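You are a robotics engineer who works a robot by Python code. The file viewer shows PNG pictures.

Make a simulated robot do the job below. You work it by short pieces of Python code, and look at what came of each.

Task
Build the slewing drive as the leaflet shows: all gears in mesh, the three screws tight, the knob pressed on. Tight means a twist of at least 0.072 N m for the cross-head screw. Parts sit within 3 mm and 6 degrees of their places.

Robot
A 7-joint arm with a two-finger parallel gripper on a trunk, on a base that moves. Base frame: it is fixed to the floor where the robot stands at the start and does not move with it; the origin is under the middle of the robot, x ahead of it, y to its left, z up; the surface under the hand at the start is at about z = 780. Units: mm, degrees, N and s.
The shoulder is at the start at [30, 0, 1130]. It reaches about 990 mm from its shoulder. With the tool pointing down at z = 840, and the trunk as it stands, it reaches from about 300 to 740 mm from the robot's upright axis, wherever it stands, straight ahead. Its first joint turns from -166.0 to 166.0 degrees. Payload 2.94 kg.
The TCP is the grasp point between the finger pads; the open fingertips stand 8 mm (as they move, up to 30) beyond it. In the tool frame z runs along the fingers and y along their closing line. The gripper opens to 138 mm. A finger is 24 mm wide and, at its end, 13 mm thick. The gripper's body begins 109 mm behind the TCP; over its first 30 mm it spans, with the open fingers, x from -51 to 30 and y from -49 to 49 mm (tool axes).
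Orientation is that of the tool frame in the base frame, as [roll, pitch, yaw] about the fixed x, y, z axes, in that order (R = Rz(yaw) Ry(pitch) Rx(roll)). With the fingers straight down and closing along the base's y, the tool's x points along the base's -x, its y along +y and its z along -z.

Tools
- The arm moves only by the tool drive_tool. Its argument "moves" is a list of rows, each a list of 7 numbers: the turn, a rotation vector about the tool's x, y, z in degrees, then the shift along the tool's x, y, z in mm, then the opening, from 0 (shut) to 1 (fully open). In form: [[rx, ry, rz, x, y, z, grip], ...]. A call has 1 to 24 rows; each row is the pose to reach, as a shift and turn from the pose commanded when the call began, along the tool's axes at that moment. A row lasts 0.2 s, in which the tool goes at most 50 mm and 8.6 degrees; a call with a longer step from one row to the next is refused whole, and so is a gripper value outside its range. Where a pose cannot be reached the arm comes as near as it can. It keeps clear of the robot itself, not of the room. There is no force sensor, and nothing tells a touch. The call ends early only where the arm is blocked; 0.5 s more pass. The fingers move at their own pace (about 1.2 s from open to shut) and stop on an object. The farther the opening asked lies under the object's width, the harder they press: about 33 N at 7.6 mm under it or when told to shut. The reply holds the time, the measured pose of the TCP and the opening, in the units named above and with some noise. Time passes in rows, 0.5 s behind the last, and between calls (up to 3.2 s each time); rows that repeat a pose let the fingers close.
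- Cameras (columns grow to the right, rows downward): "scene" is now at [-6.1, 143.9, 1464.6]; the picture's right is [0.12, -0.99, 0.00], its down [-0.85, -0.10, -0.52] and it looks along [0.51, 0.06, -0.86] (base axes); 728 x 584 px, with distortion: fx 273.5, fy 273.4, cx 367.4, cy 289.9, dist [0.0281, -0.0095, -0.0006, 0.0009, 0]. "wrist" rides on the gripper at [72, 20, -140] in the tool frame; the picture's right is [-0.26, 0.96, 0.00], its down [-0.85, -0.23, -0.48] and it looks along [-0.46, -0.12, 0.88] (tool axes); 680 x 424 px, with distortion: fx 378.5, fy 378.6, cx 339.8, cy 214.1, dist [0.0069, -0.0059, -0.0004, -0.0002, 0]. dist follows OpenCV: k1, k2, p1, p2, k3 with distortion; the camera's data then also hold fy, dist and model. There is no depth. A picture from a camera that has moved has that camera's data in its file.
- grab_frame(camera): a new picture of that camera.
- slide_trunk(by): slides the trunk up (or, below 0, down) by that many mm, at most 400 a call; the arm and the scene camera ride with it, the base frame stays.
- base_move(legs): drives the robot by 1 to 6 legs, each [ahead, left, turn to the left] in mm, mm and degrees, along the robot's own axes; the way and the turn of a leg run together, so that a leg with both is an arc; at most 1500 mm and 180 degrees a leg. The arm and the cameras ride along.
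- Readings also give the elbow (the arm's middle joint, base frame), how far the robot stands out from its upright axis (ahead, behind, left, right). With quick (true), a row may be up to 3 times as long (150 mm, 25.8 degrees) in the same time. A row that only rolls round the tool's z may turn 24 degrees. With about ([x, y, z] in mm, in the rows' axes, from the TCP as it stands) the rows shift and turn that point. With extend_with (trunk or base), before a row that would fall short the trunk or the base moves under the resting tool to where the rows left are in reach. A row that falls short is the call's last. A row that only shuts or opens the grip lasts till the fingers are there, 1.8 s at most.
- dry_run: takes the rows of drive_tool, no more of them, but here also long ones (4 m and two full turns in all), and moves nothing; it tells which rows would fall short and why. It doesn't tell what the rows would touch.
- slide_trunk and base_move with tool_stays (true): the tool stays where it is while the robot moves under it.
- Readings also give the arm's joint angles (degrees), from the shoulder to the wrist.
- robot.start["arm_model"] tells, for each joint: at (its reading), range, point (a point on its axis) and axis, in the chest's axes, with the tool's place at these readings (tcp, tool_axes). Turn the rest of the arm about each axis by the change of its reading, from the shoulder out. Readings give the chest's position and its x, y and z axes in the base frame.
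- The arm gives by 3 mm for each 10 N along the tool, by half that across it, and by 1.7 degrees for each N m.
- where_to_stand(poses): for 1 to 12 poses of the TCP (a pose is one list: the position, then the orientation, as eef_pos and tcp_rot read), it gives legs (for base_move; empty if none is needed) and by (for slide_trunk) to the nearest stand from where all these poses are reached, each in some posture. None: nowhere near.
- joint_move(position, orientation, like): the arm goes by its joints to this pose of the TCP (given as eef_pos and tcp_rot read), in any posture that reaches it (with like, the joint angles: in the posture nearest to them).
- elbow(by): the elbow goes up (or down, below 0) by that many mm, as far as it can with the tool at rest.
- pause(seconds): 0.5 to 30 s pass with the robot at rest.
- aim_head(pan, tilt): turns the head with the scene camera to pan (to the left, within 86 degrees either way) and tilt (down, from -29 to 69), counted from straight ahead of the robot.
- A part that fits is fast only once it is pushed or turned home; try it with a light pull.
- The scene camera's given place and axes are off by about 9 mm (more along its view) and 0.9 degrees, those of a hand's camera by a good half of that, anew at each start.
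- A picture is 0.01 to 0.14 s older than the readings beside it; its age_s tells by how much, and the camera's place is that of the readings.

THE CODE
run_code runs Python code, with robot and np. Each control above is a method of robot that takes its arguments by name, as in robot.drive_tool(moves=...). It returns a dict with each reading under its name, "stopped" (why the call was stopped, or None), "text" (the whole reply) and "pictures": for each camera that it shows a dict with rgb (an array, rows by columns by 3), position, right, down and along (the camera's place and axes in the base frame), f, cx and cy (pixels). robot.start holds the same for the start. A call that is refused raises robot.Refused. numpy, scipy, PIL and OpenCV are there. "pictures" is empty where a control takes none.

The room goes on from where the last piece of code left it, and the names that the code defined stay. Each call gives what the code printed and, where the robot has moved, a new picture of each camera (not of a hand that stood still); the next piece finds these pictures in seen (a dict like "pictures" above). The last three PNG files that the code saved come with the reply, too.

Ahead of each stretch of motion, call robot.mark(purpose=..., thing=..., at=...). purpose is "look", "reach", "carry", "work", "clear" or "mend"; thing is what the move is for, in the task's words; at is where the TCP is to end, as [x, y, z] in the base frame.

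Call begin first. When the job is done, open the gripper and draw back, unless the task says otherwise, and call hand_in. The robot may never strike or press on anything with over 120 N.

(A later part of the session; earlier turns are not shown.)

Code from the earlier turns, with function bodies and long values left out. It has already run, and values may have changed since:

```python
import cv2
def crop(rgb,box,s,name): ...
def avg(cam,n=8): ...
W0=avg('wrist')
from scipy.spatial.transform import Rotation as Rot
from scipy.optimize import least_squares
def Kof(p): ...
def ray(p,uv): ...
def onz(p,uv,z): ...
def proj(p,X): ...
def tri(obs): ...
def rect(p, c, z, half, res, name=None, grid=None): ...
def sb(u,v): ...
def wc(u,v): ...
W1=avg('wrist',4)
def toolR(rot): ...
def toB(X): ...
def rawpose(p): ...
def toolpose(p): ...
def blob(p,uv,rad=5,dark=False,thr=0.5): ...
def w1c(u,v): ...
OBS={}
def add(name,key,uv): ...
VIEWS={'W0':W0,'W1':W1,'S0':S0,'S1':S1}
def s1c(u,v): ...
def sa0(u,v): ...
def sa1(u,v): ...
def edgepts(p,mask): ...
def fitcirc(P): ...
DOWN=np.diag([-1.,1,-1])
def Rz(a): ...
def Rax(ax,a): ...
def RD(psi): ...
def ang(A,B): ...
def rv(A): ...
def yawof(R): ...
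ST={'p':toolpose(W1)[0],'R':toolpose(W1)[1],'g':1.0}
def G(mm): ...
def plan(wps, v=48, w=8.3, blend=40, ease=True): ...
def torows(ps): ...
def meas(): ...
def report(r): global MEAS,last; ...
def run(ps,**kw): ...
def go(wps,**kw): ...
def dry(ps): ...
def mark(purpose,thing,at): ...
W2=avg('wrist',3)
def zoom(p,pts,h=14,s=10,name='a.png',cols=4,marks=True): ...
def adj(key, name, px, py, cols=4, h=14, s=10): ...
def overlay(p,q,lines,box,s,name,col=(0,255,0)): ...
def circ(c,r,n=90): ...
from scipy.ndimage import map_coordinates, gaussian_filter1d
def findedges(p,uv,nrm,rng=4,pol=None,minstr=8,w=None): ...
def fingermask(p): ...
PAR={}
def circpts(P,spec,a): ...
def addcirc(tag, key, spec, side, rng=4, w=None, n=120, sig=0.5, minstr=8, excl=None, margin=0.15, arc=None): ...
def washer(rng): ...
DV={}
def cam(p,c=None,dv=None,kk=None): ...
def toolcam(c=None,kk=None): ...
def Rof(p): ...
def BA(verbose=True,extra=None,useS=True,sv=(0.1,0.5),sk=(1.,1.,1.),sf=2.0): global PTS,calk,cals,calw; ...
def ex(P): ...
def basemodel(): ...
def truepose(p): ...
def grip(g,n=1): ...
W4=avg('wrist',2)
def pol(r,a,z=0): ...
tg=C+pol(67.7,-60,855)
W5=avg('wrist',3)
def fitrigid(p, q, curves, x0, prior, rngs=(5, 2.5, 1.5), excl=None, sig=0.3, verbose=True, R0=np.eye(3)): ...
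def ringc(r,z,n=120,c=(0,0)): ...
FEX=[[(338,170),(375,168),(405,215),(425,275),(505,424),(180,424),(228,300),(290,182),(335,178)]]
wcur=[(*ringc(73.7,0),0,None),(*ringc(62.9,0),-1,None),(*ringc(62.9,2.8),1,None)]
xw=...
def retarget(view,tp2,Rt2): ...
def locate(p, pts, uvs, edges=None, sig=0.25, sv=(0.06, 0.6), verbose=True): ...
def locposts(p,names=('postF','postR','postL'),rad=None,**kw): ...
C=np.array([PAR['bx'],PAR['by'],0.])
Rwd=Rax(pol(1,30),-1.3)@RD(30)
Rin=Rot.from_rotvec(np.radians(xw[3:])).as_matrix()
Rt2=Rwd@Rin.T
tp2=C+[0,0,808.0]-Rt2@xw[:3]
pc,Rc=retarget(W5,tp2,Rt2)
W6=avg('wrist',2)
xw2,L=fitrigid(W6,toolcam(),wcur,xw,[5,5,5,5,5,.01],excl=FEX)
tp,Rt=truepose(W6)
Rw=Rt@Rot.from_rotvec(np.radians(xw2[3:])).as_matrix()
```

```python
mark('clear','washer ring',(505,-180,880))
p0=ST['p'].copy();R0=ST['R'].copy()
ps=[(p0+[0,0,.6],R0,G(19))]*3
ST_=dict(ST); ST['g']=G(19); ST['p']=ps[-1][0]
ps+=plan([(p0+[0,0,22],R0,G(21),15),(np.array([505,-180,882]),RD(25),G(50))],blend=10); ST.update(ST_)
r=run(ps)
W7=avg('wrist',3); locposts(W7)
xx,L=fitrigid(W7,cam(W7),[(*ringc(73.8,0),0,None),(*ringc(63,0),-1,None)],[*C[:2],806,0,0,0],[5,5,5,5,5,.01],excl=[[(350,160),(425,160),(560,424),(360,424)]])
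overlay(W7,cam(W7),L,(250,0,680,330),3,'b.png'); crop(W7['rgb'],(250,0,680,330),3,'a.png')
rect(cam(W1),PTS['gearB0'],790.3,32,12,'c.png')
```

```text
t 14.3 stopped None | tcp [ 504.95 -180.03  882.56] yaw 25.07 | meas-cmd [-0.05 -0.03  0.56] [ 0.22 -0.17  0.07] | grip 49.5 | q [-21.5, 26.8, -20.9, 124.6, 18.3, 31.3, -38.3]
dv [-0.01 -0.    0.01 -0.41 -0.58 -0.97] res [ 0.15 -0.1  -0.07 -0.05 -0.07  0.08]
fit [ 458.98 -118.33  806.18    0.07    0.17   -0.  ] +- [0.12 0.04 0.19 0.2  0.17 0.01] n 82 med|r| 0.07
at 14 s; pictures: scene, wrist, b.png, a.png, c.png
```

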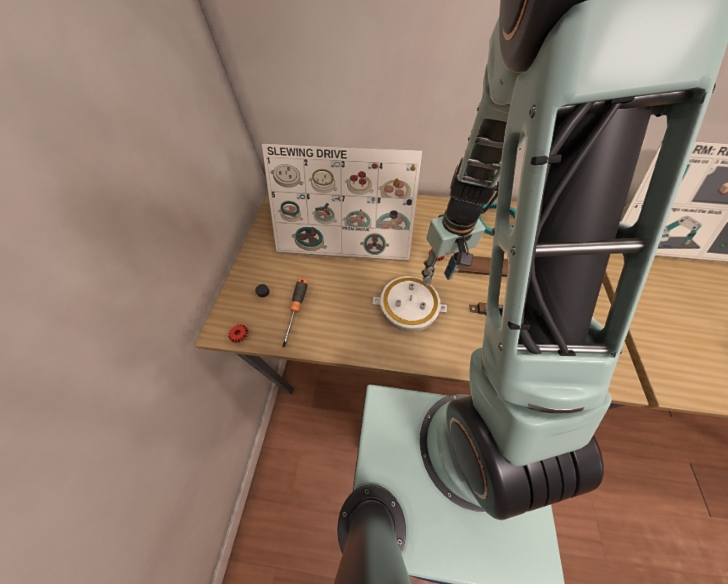

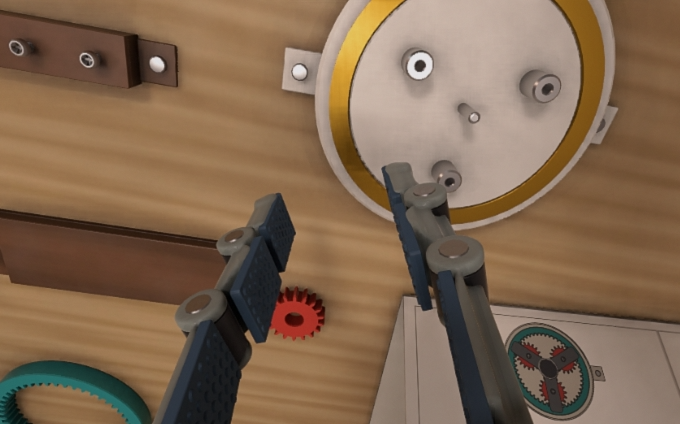

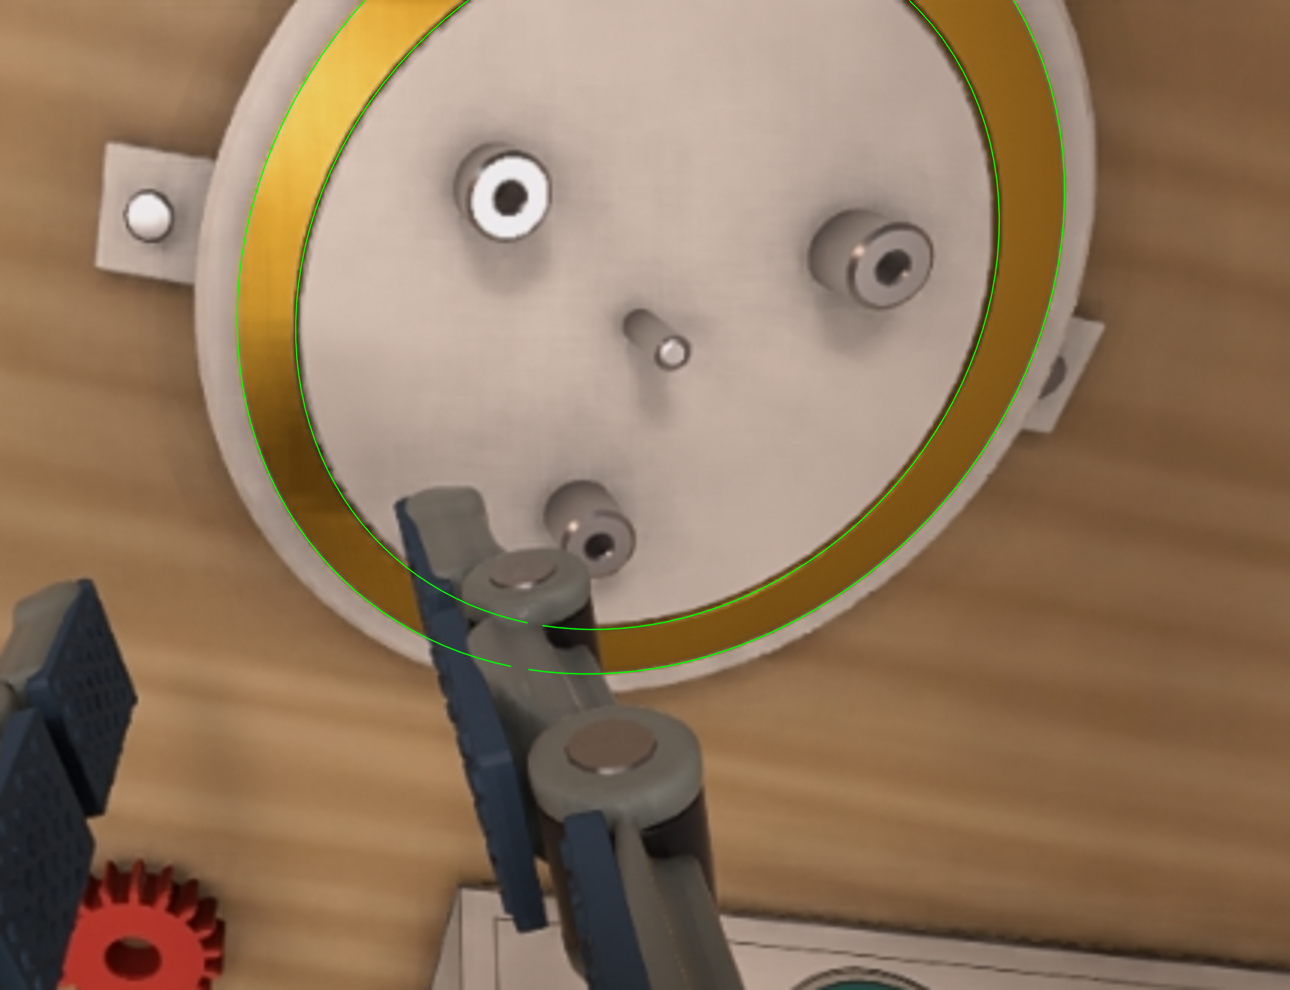

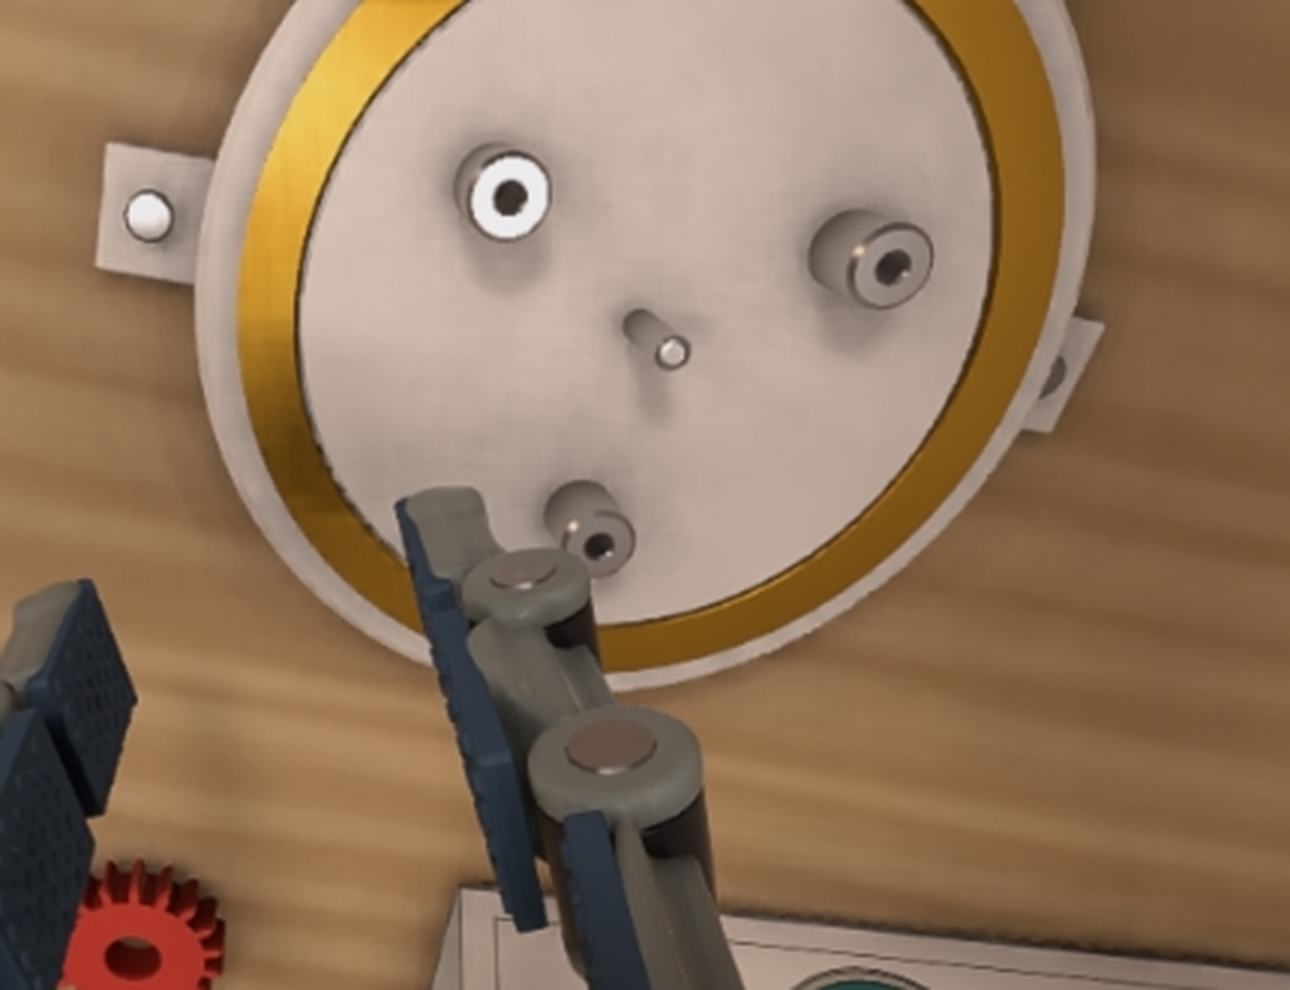

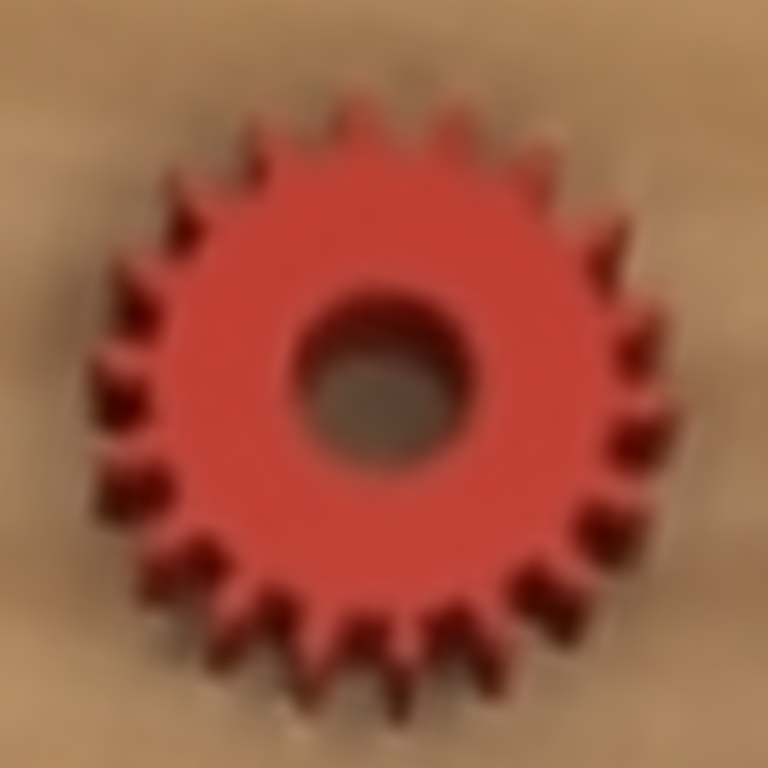

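```python
def gearpoly(N,m=2.5,internal=False,bl=0.25,ra=None,rf=None):
    rp=m*N/2; rb=rp*np.cos(np.radians(20)); inv=lambda a:np.tan(a)-a
    if not internal: ra=ra or rp+m; rf=rf or rp-1.25*m; hw=np.pi/(2*N)-bl/rp/2
    else: ra=ra or rp+1.25*m; rf=rf or rp-m; hw=np.pi/(2*N)+bl/rp/2
    rs=np.linspace(rf,ra,7); h=np.array([hw+inv(np.radians(20))-inv(np.arccos(min(1,rb/r))) for r in rs])
    P=[]
    for k in range(N):
        a=2*np.pi*k/N
        P+=[(r*np.cos(a-t),r*np.sin(a-t)) for r,t in zip(rs,h)]+[(r*np.cos(a+t),r*np.sin(a+t)) for r,t in zip(rs[::-1],h[::-1])]
    return np.array(P)
def template(polyout,polyin,half,res=8,blur=0.35):
    n=int(2*half*res); im=np.zeros((n,n),np.float32)
    f=lambda P:np.round(((P[:,[1,0]]+half)*res-.5)*16).astype(np.int32)
    m=np.zeros((n,n),np.uint8); cv2.fillPoly(m,[f(polyout)],255,cv2.LINE_AA,4)
    if polyin is not None: cv2.fillPoly(m,[f(polyin)],0,cv2.LINE_AA,4)
    im=cv2.GaussianBlur(m.astype(np.float32)/255,(0,0),blur*res)
    st=int(res/3); xs=(np.arange(0,n,st)+.5)/res-half; X,Y=np.meshgrid(xs,xs,indexing='ij')
    return np.c_[X.ravel(),Y.ravel(),0*X.ravel()],im[::st,::st].ravel()
c2=lambda r,c=(0,0):circ((c[0],c[1],0),r)[:,:2]
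def mkT(P,T,keep): m=keep(np.linalg.norm(P,axis=1)); return P[m],T[m]
TPL=mkT(*template(gearpoly(18),c2(7.4),27),lambda r:((r>17.5)&(r<26))|((r>5.5)&(r<9.5)))
def inpoly(shape,polys):
    m=np.zeros(shape[:2],np.uint8)
    for P in polys or []: cv2.fillPoly(m,[np.array(P,np.int32)],1)
    return m
def fitflat(p,q,tpl,x0,sample,pitch,R0=np.eye(3),excl=None,free=(0,1,5),sig=35,verbose=True,search=1.5):
    # x: centre(3), rotvec(3 deg; z = phase) ; sample: object points whose colour is the top face's
    P,T=tpl; img=p.get('f32',p['rgb'].astype(np.float32)); x=np.array(x0,float)
    def tf(x,P): return P@(R0@Rot.from_rotvec(np.radians([x[3],x[4],0])).as_matrix()@Rz(x[5])).T+x[:3]
    ex_=inpoly(img.shape,excl)
    uv=proj(q,tf(x,sample)); ii=np.clip(np.round(uv).astype(int),0,[679,423]); ii=ii[ex_[ii[:,1],ii[:,0]]==0]; col=np.median(img[ii[:,1],ii[:,0]],axis=0)
    S=np.clip(1-np.linalg.norm(img-col,axis=2)/(2*sig),0,1).astype(np.float32)
    uv=proj(q,tf(x,P)); ii=np.round(uv).astype(int); m=(ii[:,0]>2)&(ii[:,0]<677)&(ii[:,1]>2)&(ii[:,1]<421); m[m]=ex_[ii[m,1],ii[m,0]]==0
    P=P[m];T=T[m]; Tn=(T-T.mean())/T.std()
    def score(x):
        uv=proj(q,tf(x,P)); s=map_coordinates(S,[uv[:,1],uv[:,0]],order=1,mode='nearest'); return float((s-s.mean())@Tn/len(s)/s.std())
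    best=None
    for dx in ((-search,0,search) if search else (0,)):
        for dy in ((-search,0,search) if search else (0,)):
            for ph in (np.arange(-pitch/2,pitch/2,pitch/8) if pitch else [0]):
                y=x+[dx,dy,0,0,0,ph]; s=score(y)
                if best is None or s>best[0]: best=(s,y)
    from scipy.optimize import minimize
    x=best[1]; free=list(free)
    def f(v): y=x.copy(); y[free]=v; return -score(y)
    s=minimize(f,x[free],method='Nelder-Mead',options={'initial_simplex':x[free]+np.vstack([np.zeros(len(free)),np.eye(len(free))*0.8]),'xatol':.01,'fatol':1e-6,'maxfev':900})
    x[free]=s.x
    if verbose: print('flat',x,'score %.3f'%-s.fun,'col',col)
    return x,(lambda Q:tf(x,np.c_[Q[:,:2],Q[:,2] if Q.shape[1]>2 else np.zeros(len(Q))]))
SPL=circ((0,0,0),13,24)
for k,p in (('W0',W0),('W1',W1),('W2',W2),('W7',W7)):
    xg,tf=fitflat(p,cam(p),TPL,[*PTS['gearB0'][:2],790.2,0,0,0],SPL,20,excl=[[(200,330),(283,280),(275,330),(255,360)]] if k=='W7' else None)
for p in (W0,): xg,tf=fitflat(p,cam(p),TPL,[*PTS['gearA0'][:2],790.2,0,0,0],SPL,20)
xg,tf=fitflat(W2,cam(W2),TPL,[*PTS['gearB0'][:2],790.2,0,0,0],SPL,20)
overlay(W2,cam(W2),[tf(gearpoly(18)),tf(c2(7.4))],(379,115,439,175),12,'a.png')
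w=49.5/2
pads=[np.array([[12,y,0],[12,y,29],[-12,y,29],[-12,y,0]]) for y in (w,-w)]
overlay(W7,toolcam(),pads,(230,140,450,300),5,'b.png');
```

```text
flat [ 646.65 -193.3   790.2     0.      0.      4.92] score 0.806 col [185.5   56.5   45.25]
flat [ 646.45 -193.35  790.2     0.      0.      5.18] score 0.816 col [192.5  63.   52. ]
flat [ 645.9  -193.21  790.2     0.      0.      5.2 ] score 0.821 col [177.    56.67  46.33]
flat [ 645.81 -193.36  790.2     0.      0.      4.99] score 0.848 col [176.    51.33  40.33]
flat [ 376.05 -363.1   790.2     0.      0.     -6.07] score 0.750 col [200.88  83.5   73.62]
flat [ 645.9  -193.21  790.2     0.      0.      5.2 ] score 0.821 col [177.    56.67  46.33]
at 14 s; pictures: a.png, b.png
```

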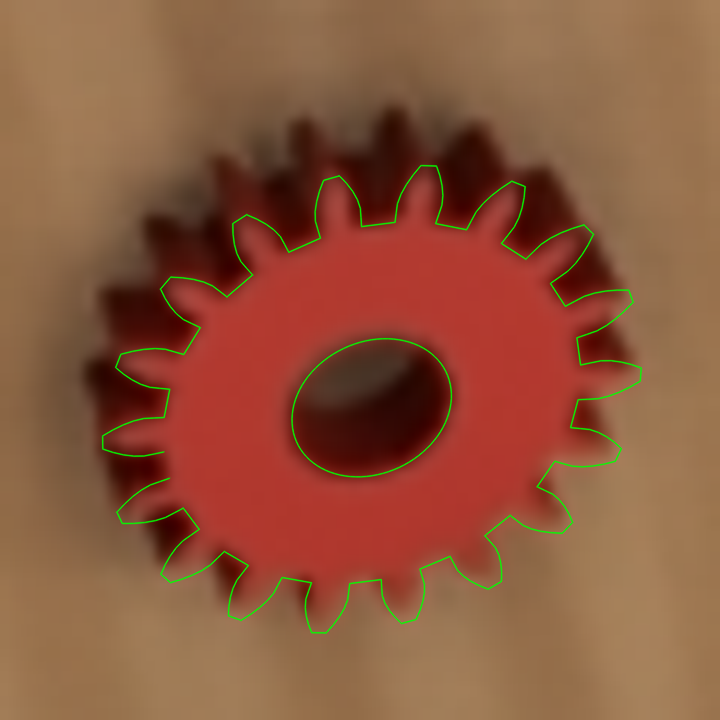

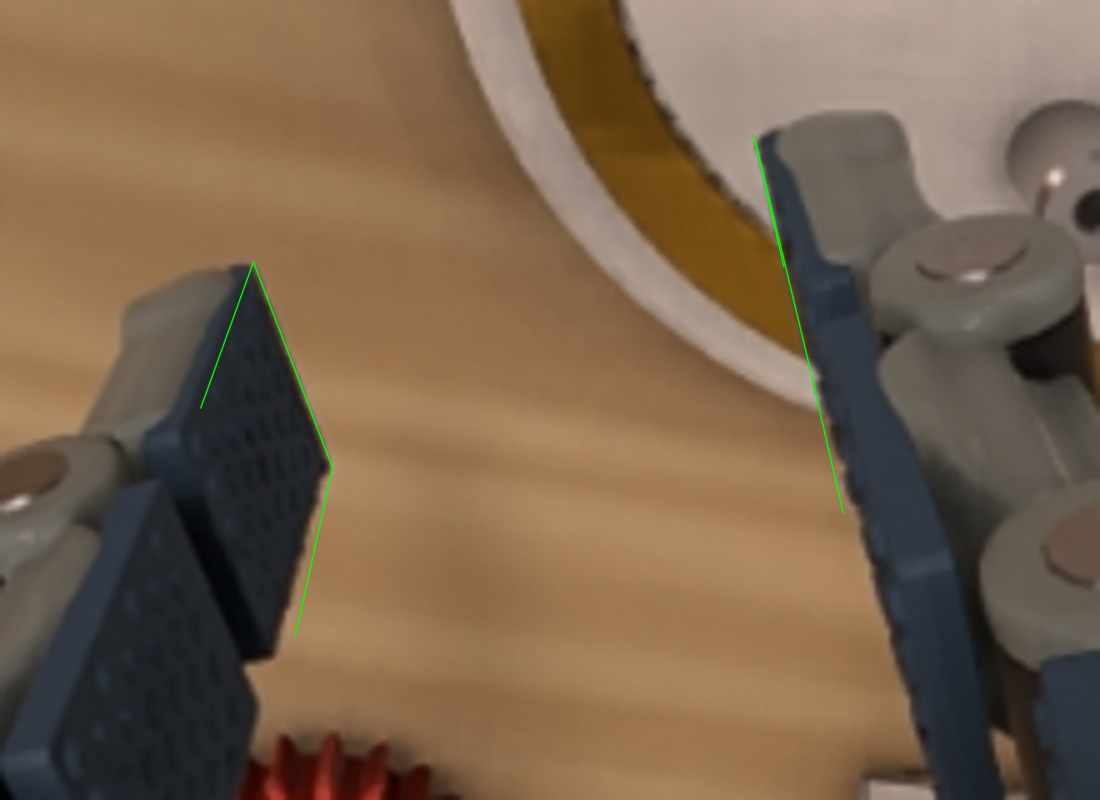

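```python
off=np.array([-.6,-.3,-.4])
g=np.array([645.9,-193.3,810.0])
mark('reach','planet gear 1',g)
ps=plan([(g+[0,0,55],RD(5.1),G(60)),(g-off,RD(5.1),G(60),22)],blend=30)
ps+=[(ps[-1][0],ps[-1][1],G(38))]
r=run(ps)
Wg=avg('wrist',2)
UP=DOWN.copy()  # object frame with z up, expressed in the tool frame (yaw as the tool's psi)
GEX=lambda:[[(240,230),(281,190),(299,232),(285,275),(275,340),(240,424),(150,424)],[(380,160),(415,160),(450,195),(490,260),(560,424),(465,424),(420,310),(395,235)]]
xg,tf=fitflat(Wg,toolcam(),TPL,[0,0,19.5,0,0,0],SPL,20,R0=UP,excl=GEX(),free=(0,1,2,5))
overlay(Wg,toolcam(),[tf(gearpoly(18)),tf(c2(7.4))],(250,140,430,290),6,'a.png');
```

```text
t 17.0 stopped None | tcp [ 645.84 -192.89  809.54] yaw 5.03 | meas-cmd [-0.66  0.11 -0.86] [-0.18  0.08 -0.07] | grip 38.2 | q [-16.9, 51.2, -21.7, 94.0, 26.3, 40.0, -23.1]
flat [-21.89  -2.25  67.29   0.     0.     9.79] score 0.191 col [100.5  72.5  48. ]
at 17 s; pictures: scene, wrist, a.png
```

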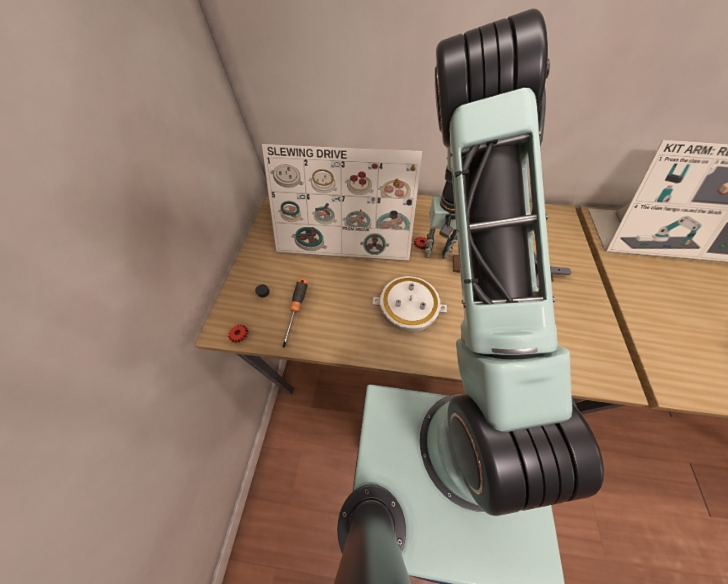

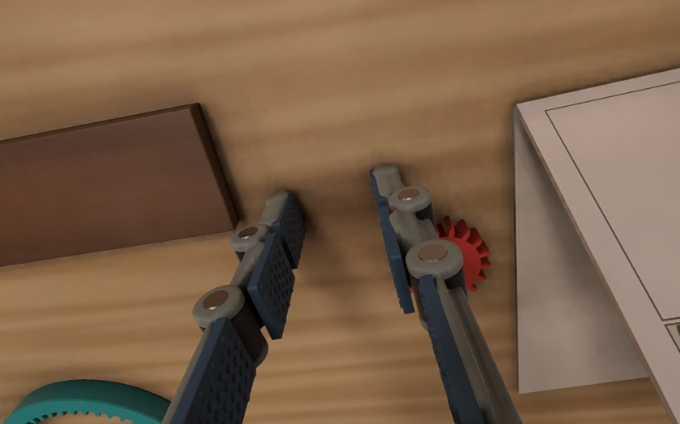

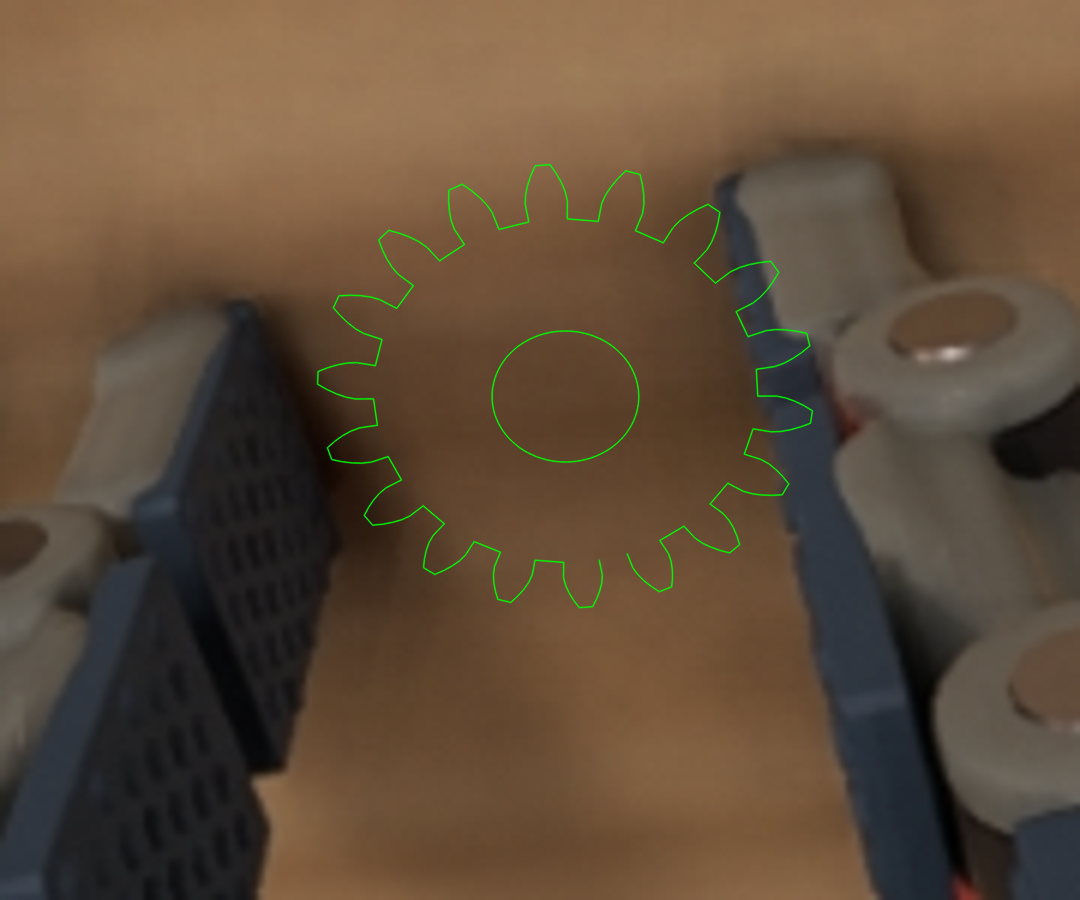

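```python
for p_,R_,g_ in ps: print(p_,round(yawof(R_),1),round(g_*138,1))
q=cam(Wg); g0=onz(q,(449,258),790.2); print(g0)
exg=[[(368,165),(398,163),(432,195),(440,235),(466,255),(468,300),(525,424),(450,424),(398,310)]]
xg,tf=fitflat(Wg,q,TPL,[*g0[:2],790.2,0,0,0],SPL,20,excl=exg,search=4)
overlay(Wg,q,[tf(gearpoly(18)),tf(c2(7.4))],(380,190,540,330),7,'a.png')
print(onz(q,[(516,105),(519,392)],779.5),PTS['lfTR'],PTS['lfBR'])
Sx=avg('scene',3); crop(Sx['rgb'],(380,180,480,280),10,'b.png'); print(onz(cam(Sx),(421,242),790))
```

```text
[ 529.66 -182.33  879.02] 21.5 51.8
[ 570.77 -186.21  874.06] 15.7 54.7
[ 611.87 -190.09  869.11] 9.9 57.6
[ 642.71 -192.94  855.59] 5.1 60.0
[ 646.21 -193.15  837.08] 5.1 60.0
[ 646.42 -193.04  818.02] 5.1 60.0
[ 646.5 -193.   810.4] 5.1 60.0
[ 646.5 -193.   810.4] 5.1 38.0
[ 681.66 -142.47  790.2 ]
flat [ 687.89 -141.79  790.2     0.      0.     -2.25] score 0.532 col [111.25  31.25  23.5 ]
[[ 614.39 -108.24  779.5 ]
 [ 804.79 -100.31  779.5 ]] [ 763.13 -103.07 1042.49] [ 612.91 -108.93  782.88]
[ 683.01 -143.48  790.  ]
at 17 s; pictures: a.png, b.png
```

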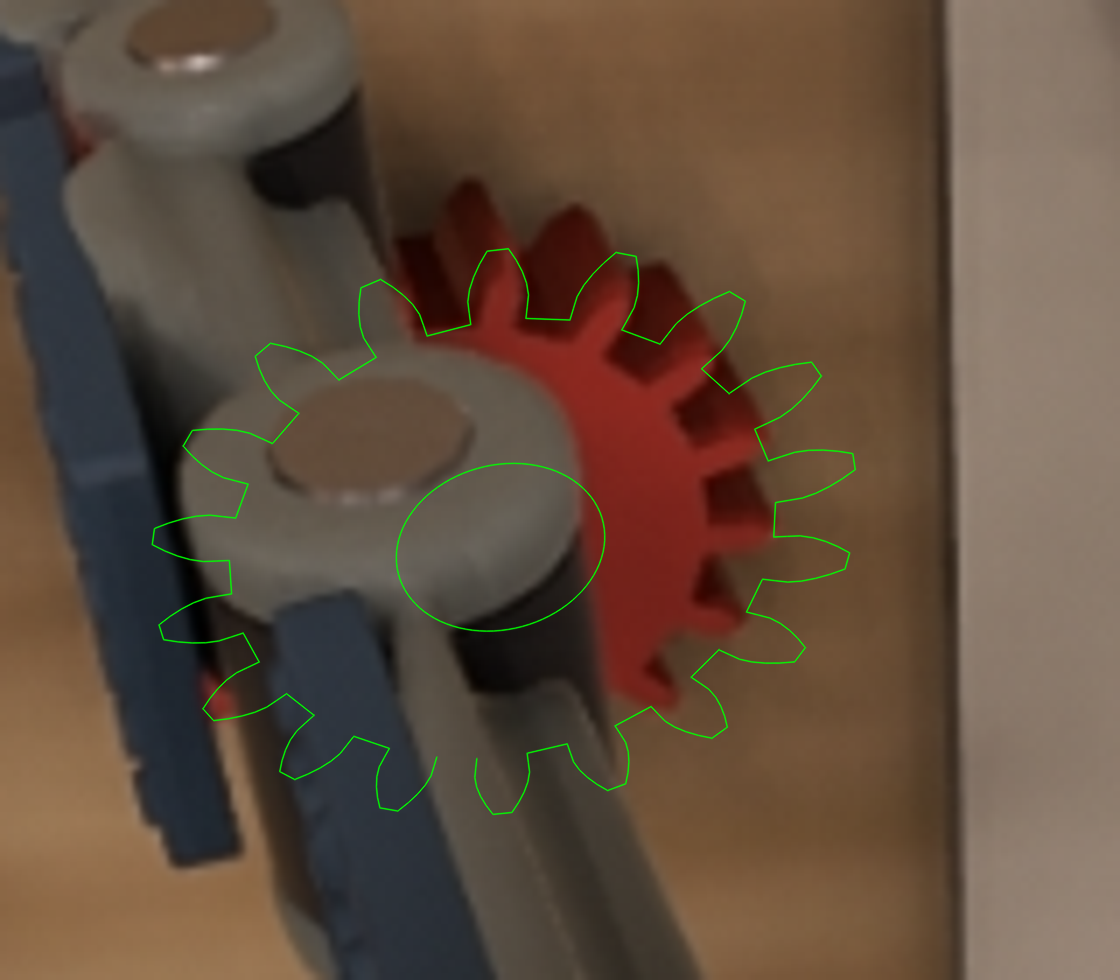

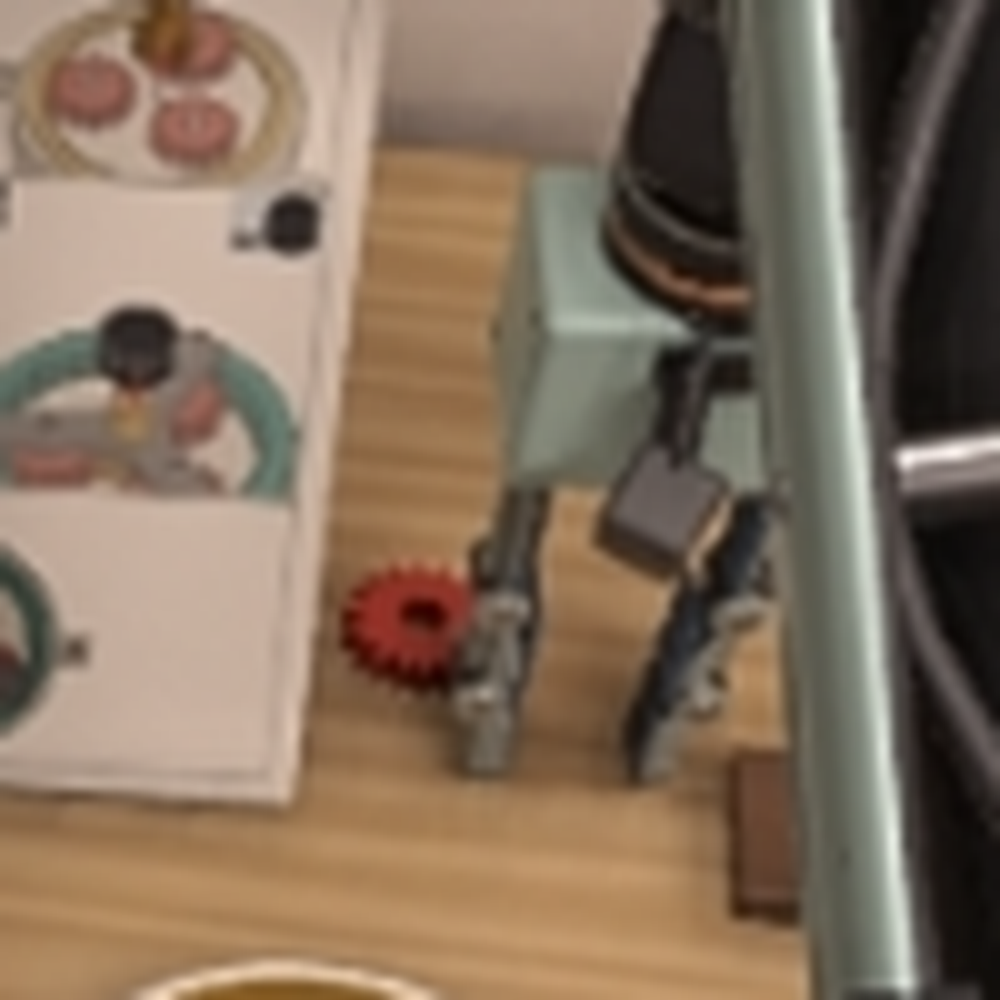

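```python
def leanR(psi,a): return Rz(psi)@Rax([0,1,0],-a)@DOWN   # body leans toward the camera side (tool +x)
print(leanR(90,12)[:,2])
Rg=leanR(90,12); tip=np.array([685,-147,790.])
hov=tip-Rg[:,2]*(29+28)
mark('mend','planet gear 1',tip-Rg[:,2]*29-[0,0,7])
ps=plan([((646.5,-196,858),RD(10),G(52),25),((672,-190,868),leanR(70,10),G(66)),(hov,Rg,G(66),25)],blend=20); dry(ps)
r=run(ps)
Wg=avg('wrist',2); q=cam(Wg)
xg,tf=fitflat(Wg,q,TPL,[685,-147,790.2,0,0,0],SPL,20,search=3)
overlay(Wg,q,[tf(gearpoly(18)),tf(c2(7.4))],(250,110,430,290),6,'a.png');
```

```text
[ 0.    0.21 -0.98]
every row is in reach
t 20.3 stopped None | tcp [ 685.03 -159.1   845.22] yaw 89.95 | meas-cmd [ 0.03 -0.25 -0.54] [-0.13  0.22 -0.05] | grip 66.4 | q [4.1, 50.0, 4.4, 84.9, 11.8, 46.1, -99.6]
flat [ 687.57 -145.71  790.2     0.      0.      4.12] score 0.860 col [131.   39.5  32. ]
at 20 s; pictures: scene, wrist, a.png
```

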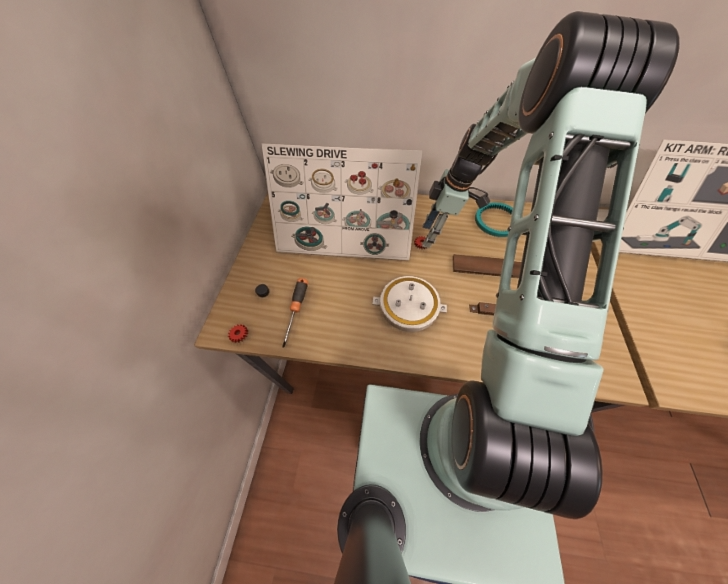

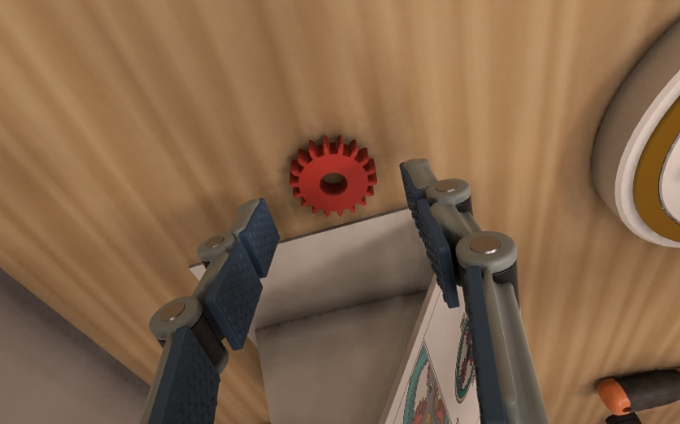

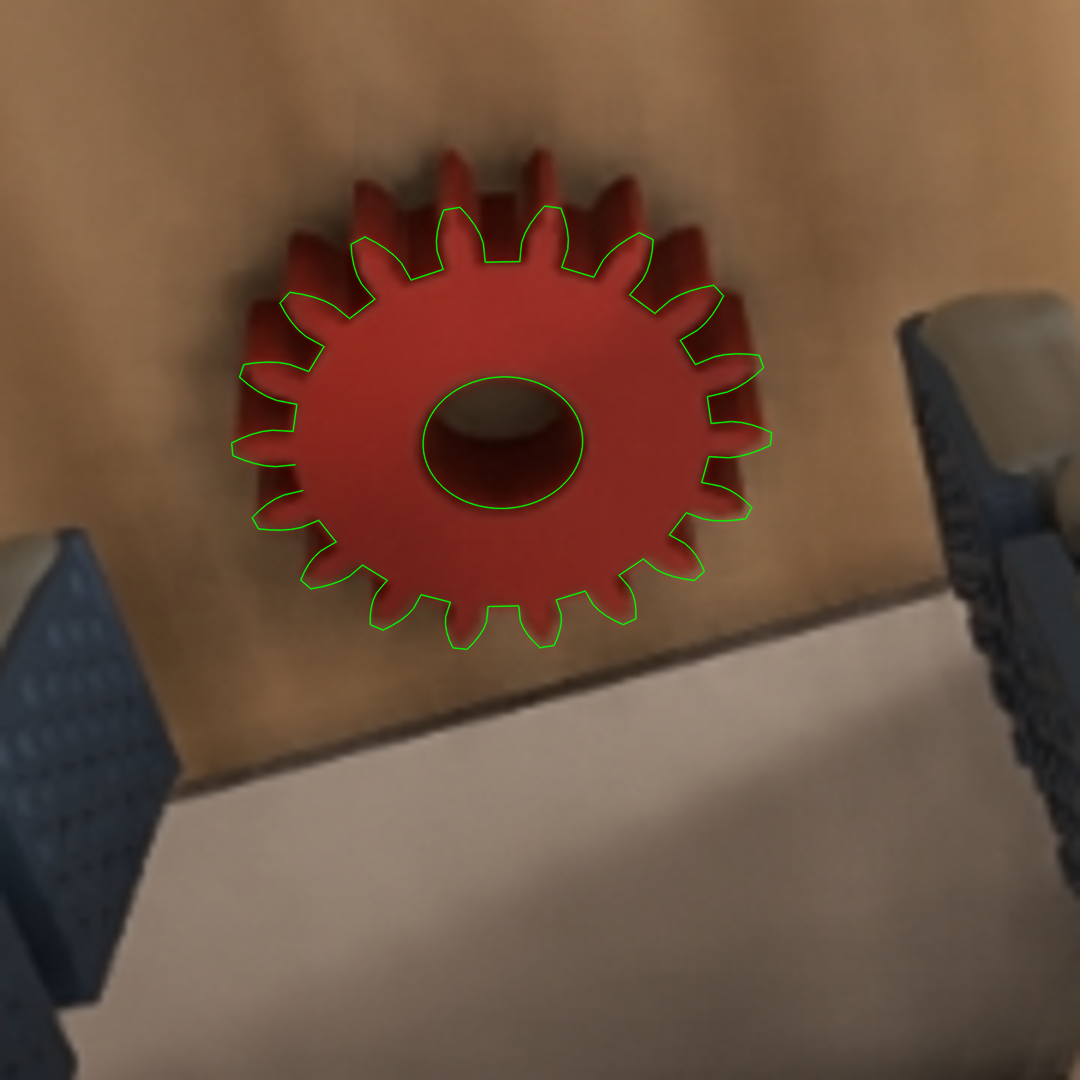

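```python
Rg=leanR(84.1,12); tp2=np.array([687.6,-145.9,784.2])-Rg[:,2]*29
pc,Rc=retarget(toolpose(Wg),tp2,Rg)
ps=plan([(pc,Rc,G(66))],v=15); ps+=[ps[-1]]*2+[(pc,Rc,G(38))]
r=run(ps)
Wg=avg('wrist',2)
UPg=Rg.T@Rz(84.1)   # level object frame in tool axes
xg,tf=fitflat(Wg,toolcam(),TPL,[*(Rg.T@(np.array([687.6,-145.7,790.2])-tp2)),0,0,0],SPL,20,R0=UPg,excl=GEX(),free=(0,1,2,5))
overlay(Wg,toolcam(),[tf(gearpoly(18)),tf(c2(7.4)),(tf(np.c_[gearpoly(18),np.full(252,-10)]),(0,0,255))],(250,140,430,290),6,'a.png');
```

```text
t 22.0 stopped None | tcp [ 686.4  -151.78  813.94] yaw 84.43 | meas-cmd [-0.55 -0.14  0.84] [-0.1   0.07  0.27] | grip 49.0 | q [3.0, 52.9, 3.9, 85.6, 13.4, 41.2, -95.3]
flat [-1.85 -0.28 26.25  0.    0.   -0.58] score 0.808 col [118.5  34.   27. ]
at 22 s; pictures: scene, wrist, a.png
```

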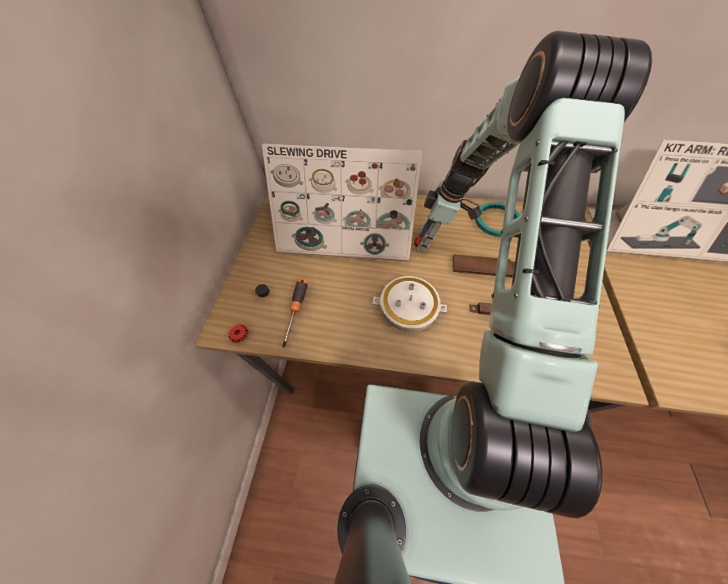

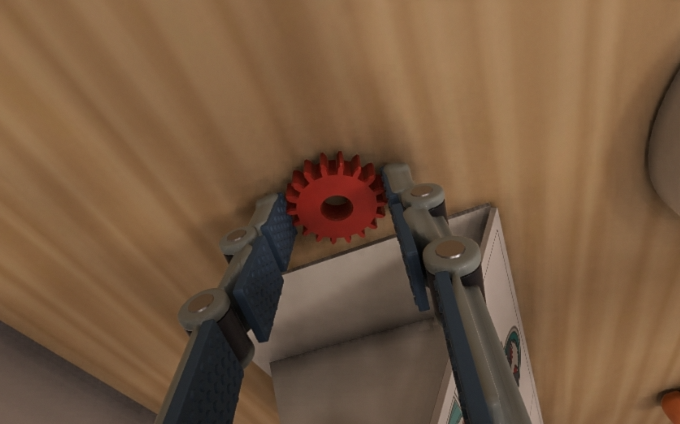

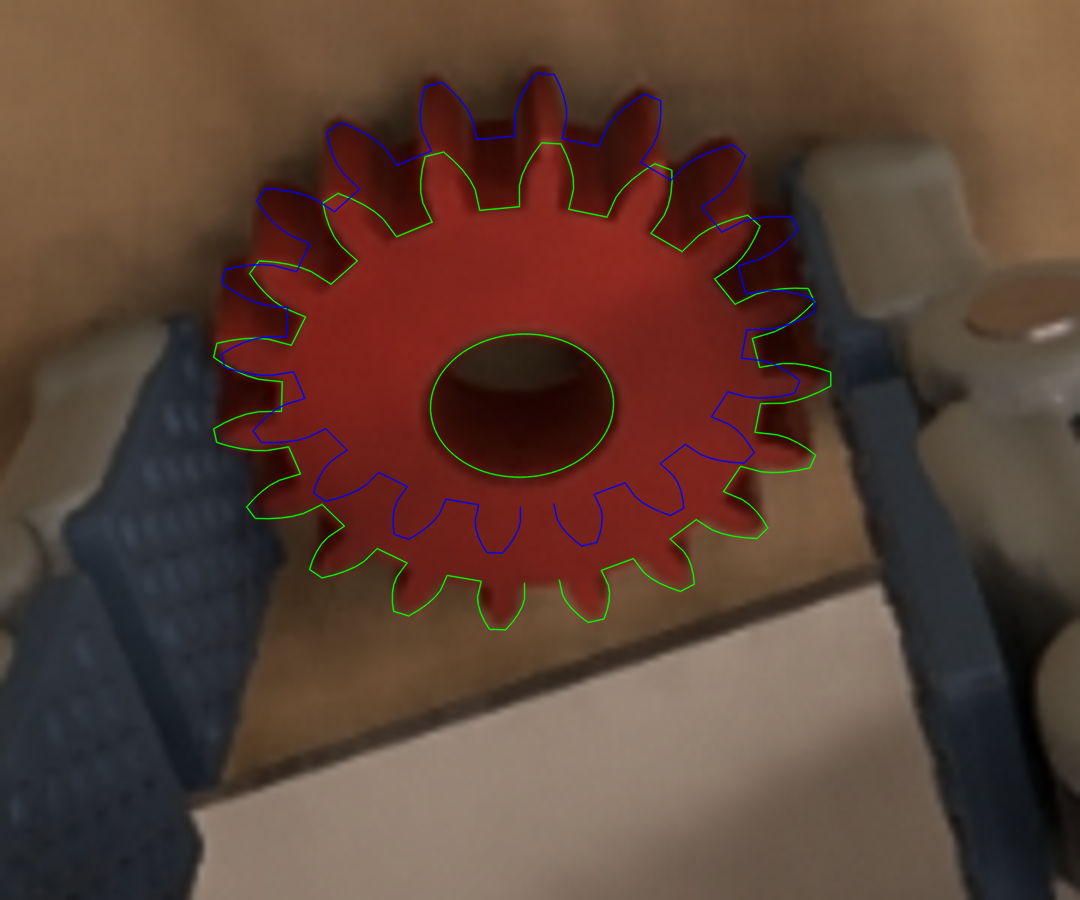

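```python
tp,Rt=toolpose(Wg)
xw_,tf=fitflat(Wg,cam(Wg),TPL,[687.6,-145.7,790.2,0,0,4],SPL,20,excl=GEX())
inh=Rt.T@(xw_[:3]-tp); Rinh=Rt.T@Rz(xw_[5]); print(inh)
def toolfor(pos,Robj,inh,Rinh): R=Robj@Rinh.T; return np.array(pos)-R@inh,R
tF,RF=toolfor([*PTS['postF'][:2],838],Rz(-80),inh,Rinh); print(tF,yawof(RF))
mark('carry','planet gear 1',tF-[0,0,21])
p0=ST['p'].copy()
r=go([(p0+[-5,-14,45],ST['R'],G(38),25),((590,-160,885),leanR(42,12),G(38)),(tF+[0,0,18],RF,G(38)),(tF+[.5,.2,.5],RF,G(38),15)],blend=35)
Wh=avg('wrist',3)
q=cam(Wh); print(proj(q,[PTS[n] for n in ('postF','postR','postL')]))
xg2,tf=fitflat(Wh,toolcam(),TPL,[*inh,0,0,0],SPL,20,R0=Rinh,excl=GEX(),free=(0,1,5))
overlay(Wh,q,basemodel(),(150,0,550,300),3,'a.png');
```

```text
flat [ 687.05 -145.75  790.2     0.      0.      3.86] score 0.805 col [118.   34.   26.5]
[-0.99  0.01 24.48]
[ 490.16 -118.5   861.74] 0.5696182754128823
t 25.2 stopped None | tcp [ 490.44 -118.46  861.45] yaw 0.67 | meas-cmd [-0.22 -0.17 -0.79] [-0.04  0.29  0.1 ] | grip 49.0 | q [-34.9, 25.3, -21.8, 135.7, 32.3, 11.0, -16.3]
[[335.47 188.81]
 [228.33 103.45]
 [376.86  62.09]]
flat [-0.66 -0.22 24.48  0.    0.    0.72] score 0.770 col [129.    38.67  31.  ]
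at 25 s; pictures: scene, wrist, a.png
```

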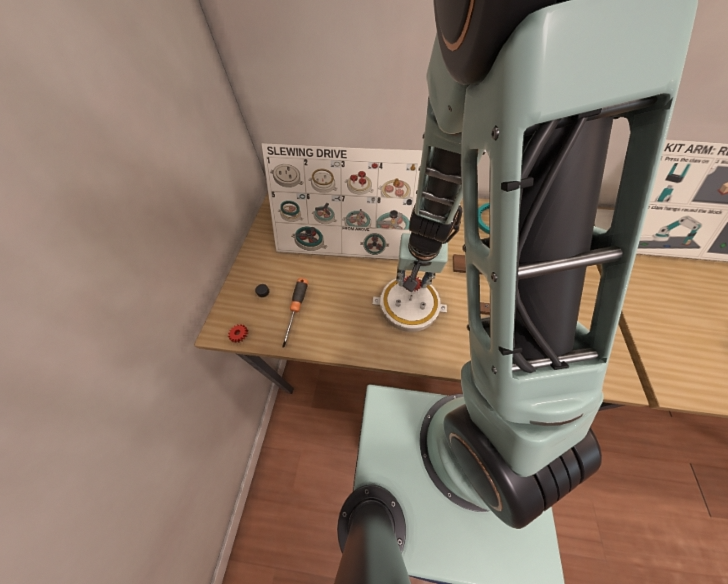

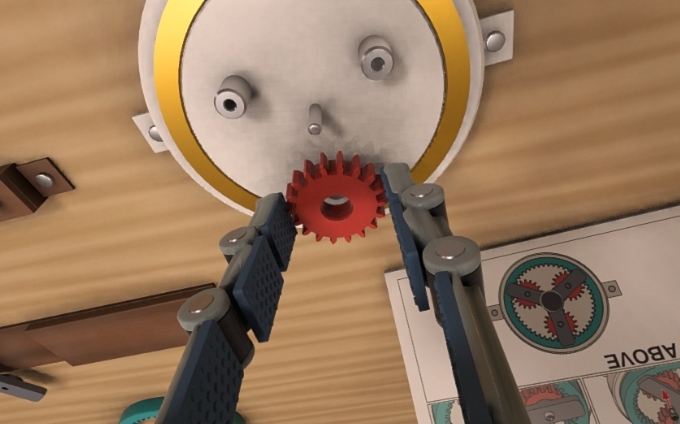

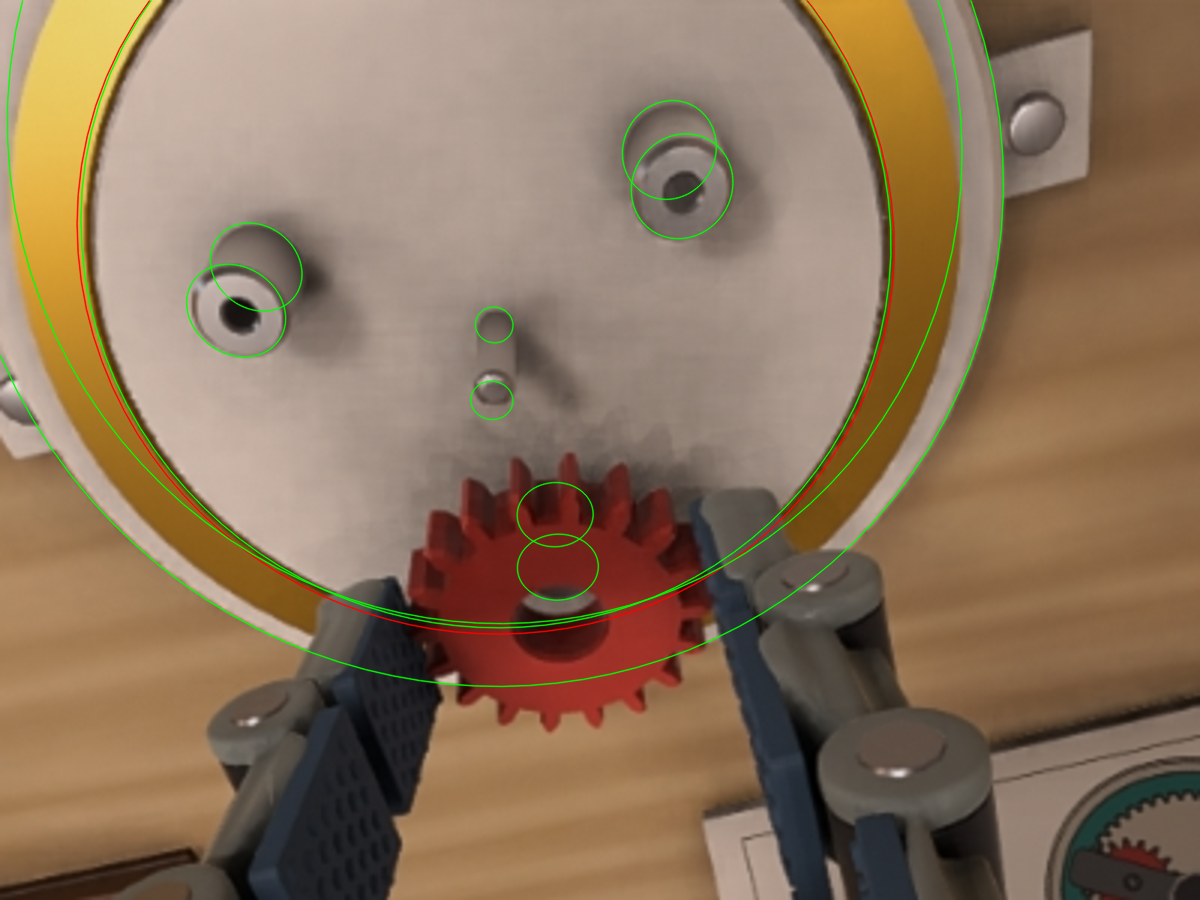

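```python
locposts(Wh,('postR','postL'))
tp,Rt=truepose(Wh); inh2=(inh+xg2[:3])/2; Rinh2=Rinh@Rz(xg2[5]/2)
print('gear now',tp+Rt@inh2,rv(Rt@Rinh2),PTS['postF'])
t1,R1=toolfor([*PTS['postF'][:2],834.5],Rz(-80),inh2,Rinh2); pc,Rc=retarget(Wh,t1,R1)
r=go([(pc,Rc,G(38),4),(pc-[0,0,17.5],Rc,G(38),5)],blend=0,ease=False)
Wi=avg('wrist',2); locposts(Wi,('postR','postL'))
xg3,tf=fitflat(Wi,toolcam(),TPL,[*inh,0,0,0],SPL,20,R0=Rinh,excl=GEX(),free=(0,1,5))
tp,Rt=truepose(Wi); print('gear now',tp+Rt@xg3[:3],rv(Rt@Rinh@Rz(xg3[5])))
crop(Wi['rgb'],(200,60,480,280),4,'a.png')
```

```text
dv [-0.01  0.01  0.01 -0.63 -0.06  0.5 ] res [-0.08  0.1   0.07 -0.1 ]
gear now [ 495.6  -118.65  838.15] [ -0.25   0.21 -79.53] [ 496.24 -118.5   822.6 ]
t 26.5 stopped None | tcp [ 489.78 -117.18  842.78] yaw 0.25 | meas-cmd [-1.4   0.94  1.72] [-0.08 -0.01  0.15] | grip 49.0 | q [-29.2, 28.1, -15.4, 135.9, 34.9, 6.3, -18.4]
dv [ 0.01 -0.   -0.01  0.5  -1.09 -0.18] res [ 0.02 -0.11 -0.04  0.13]
flat [-1.3  -0.21 24.48  0.    0.    0.91] score 0.682 col [128.5  39.   31. ]
gear now [ 496.78 -118.52  818.96] [  0.19  -0.27 -79.41]
at 26 s; pictures: scene, wrist, a.png
```

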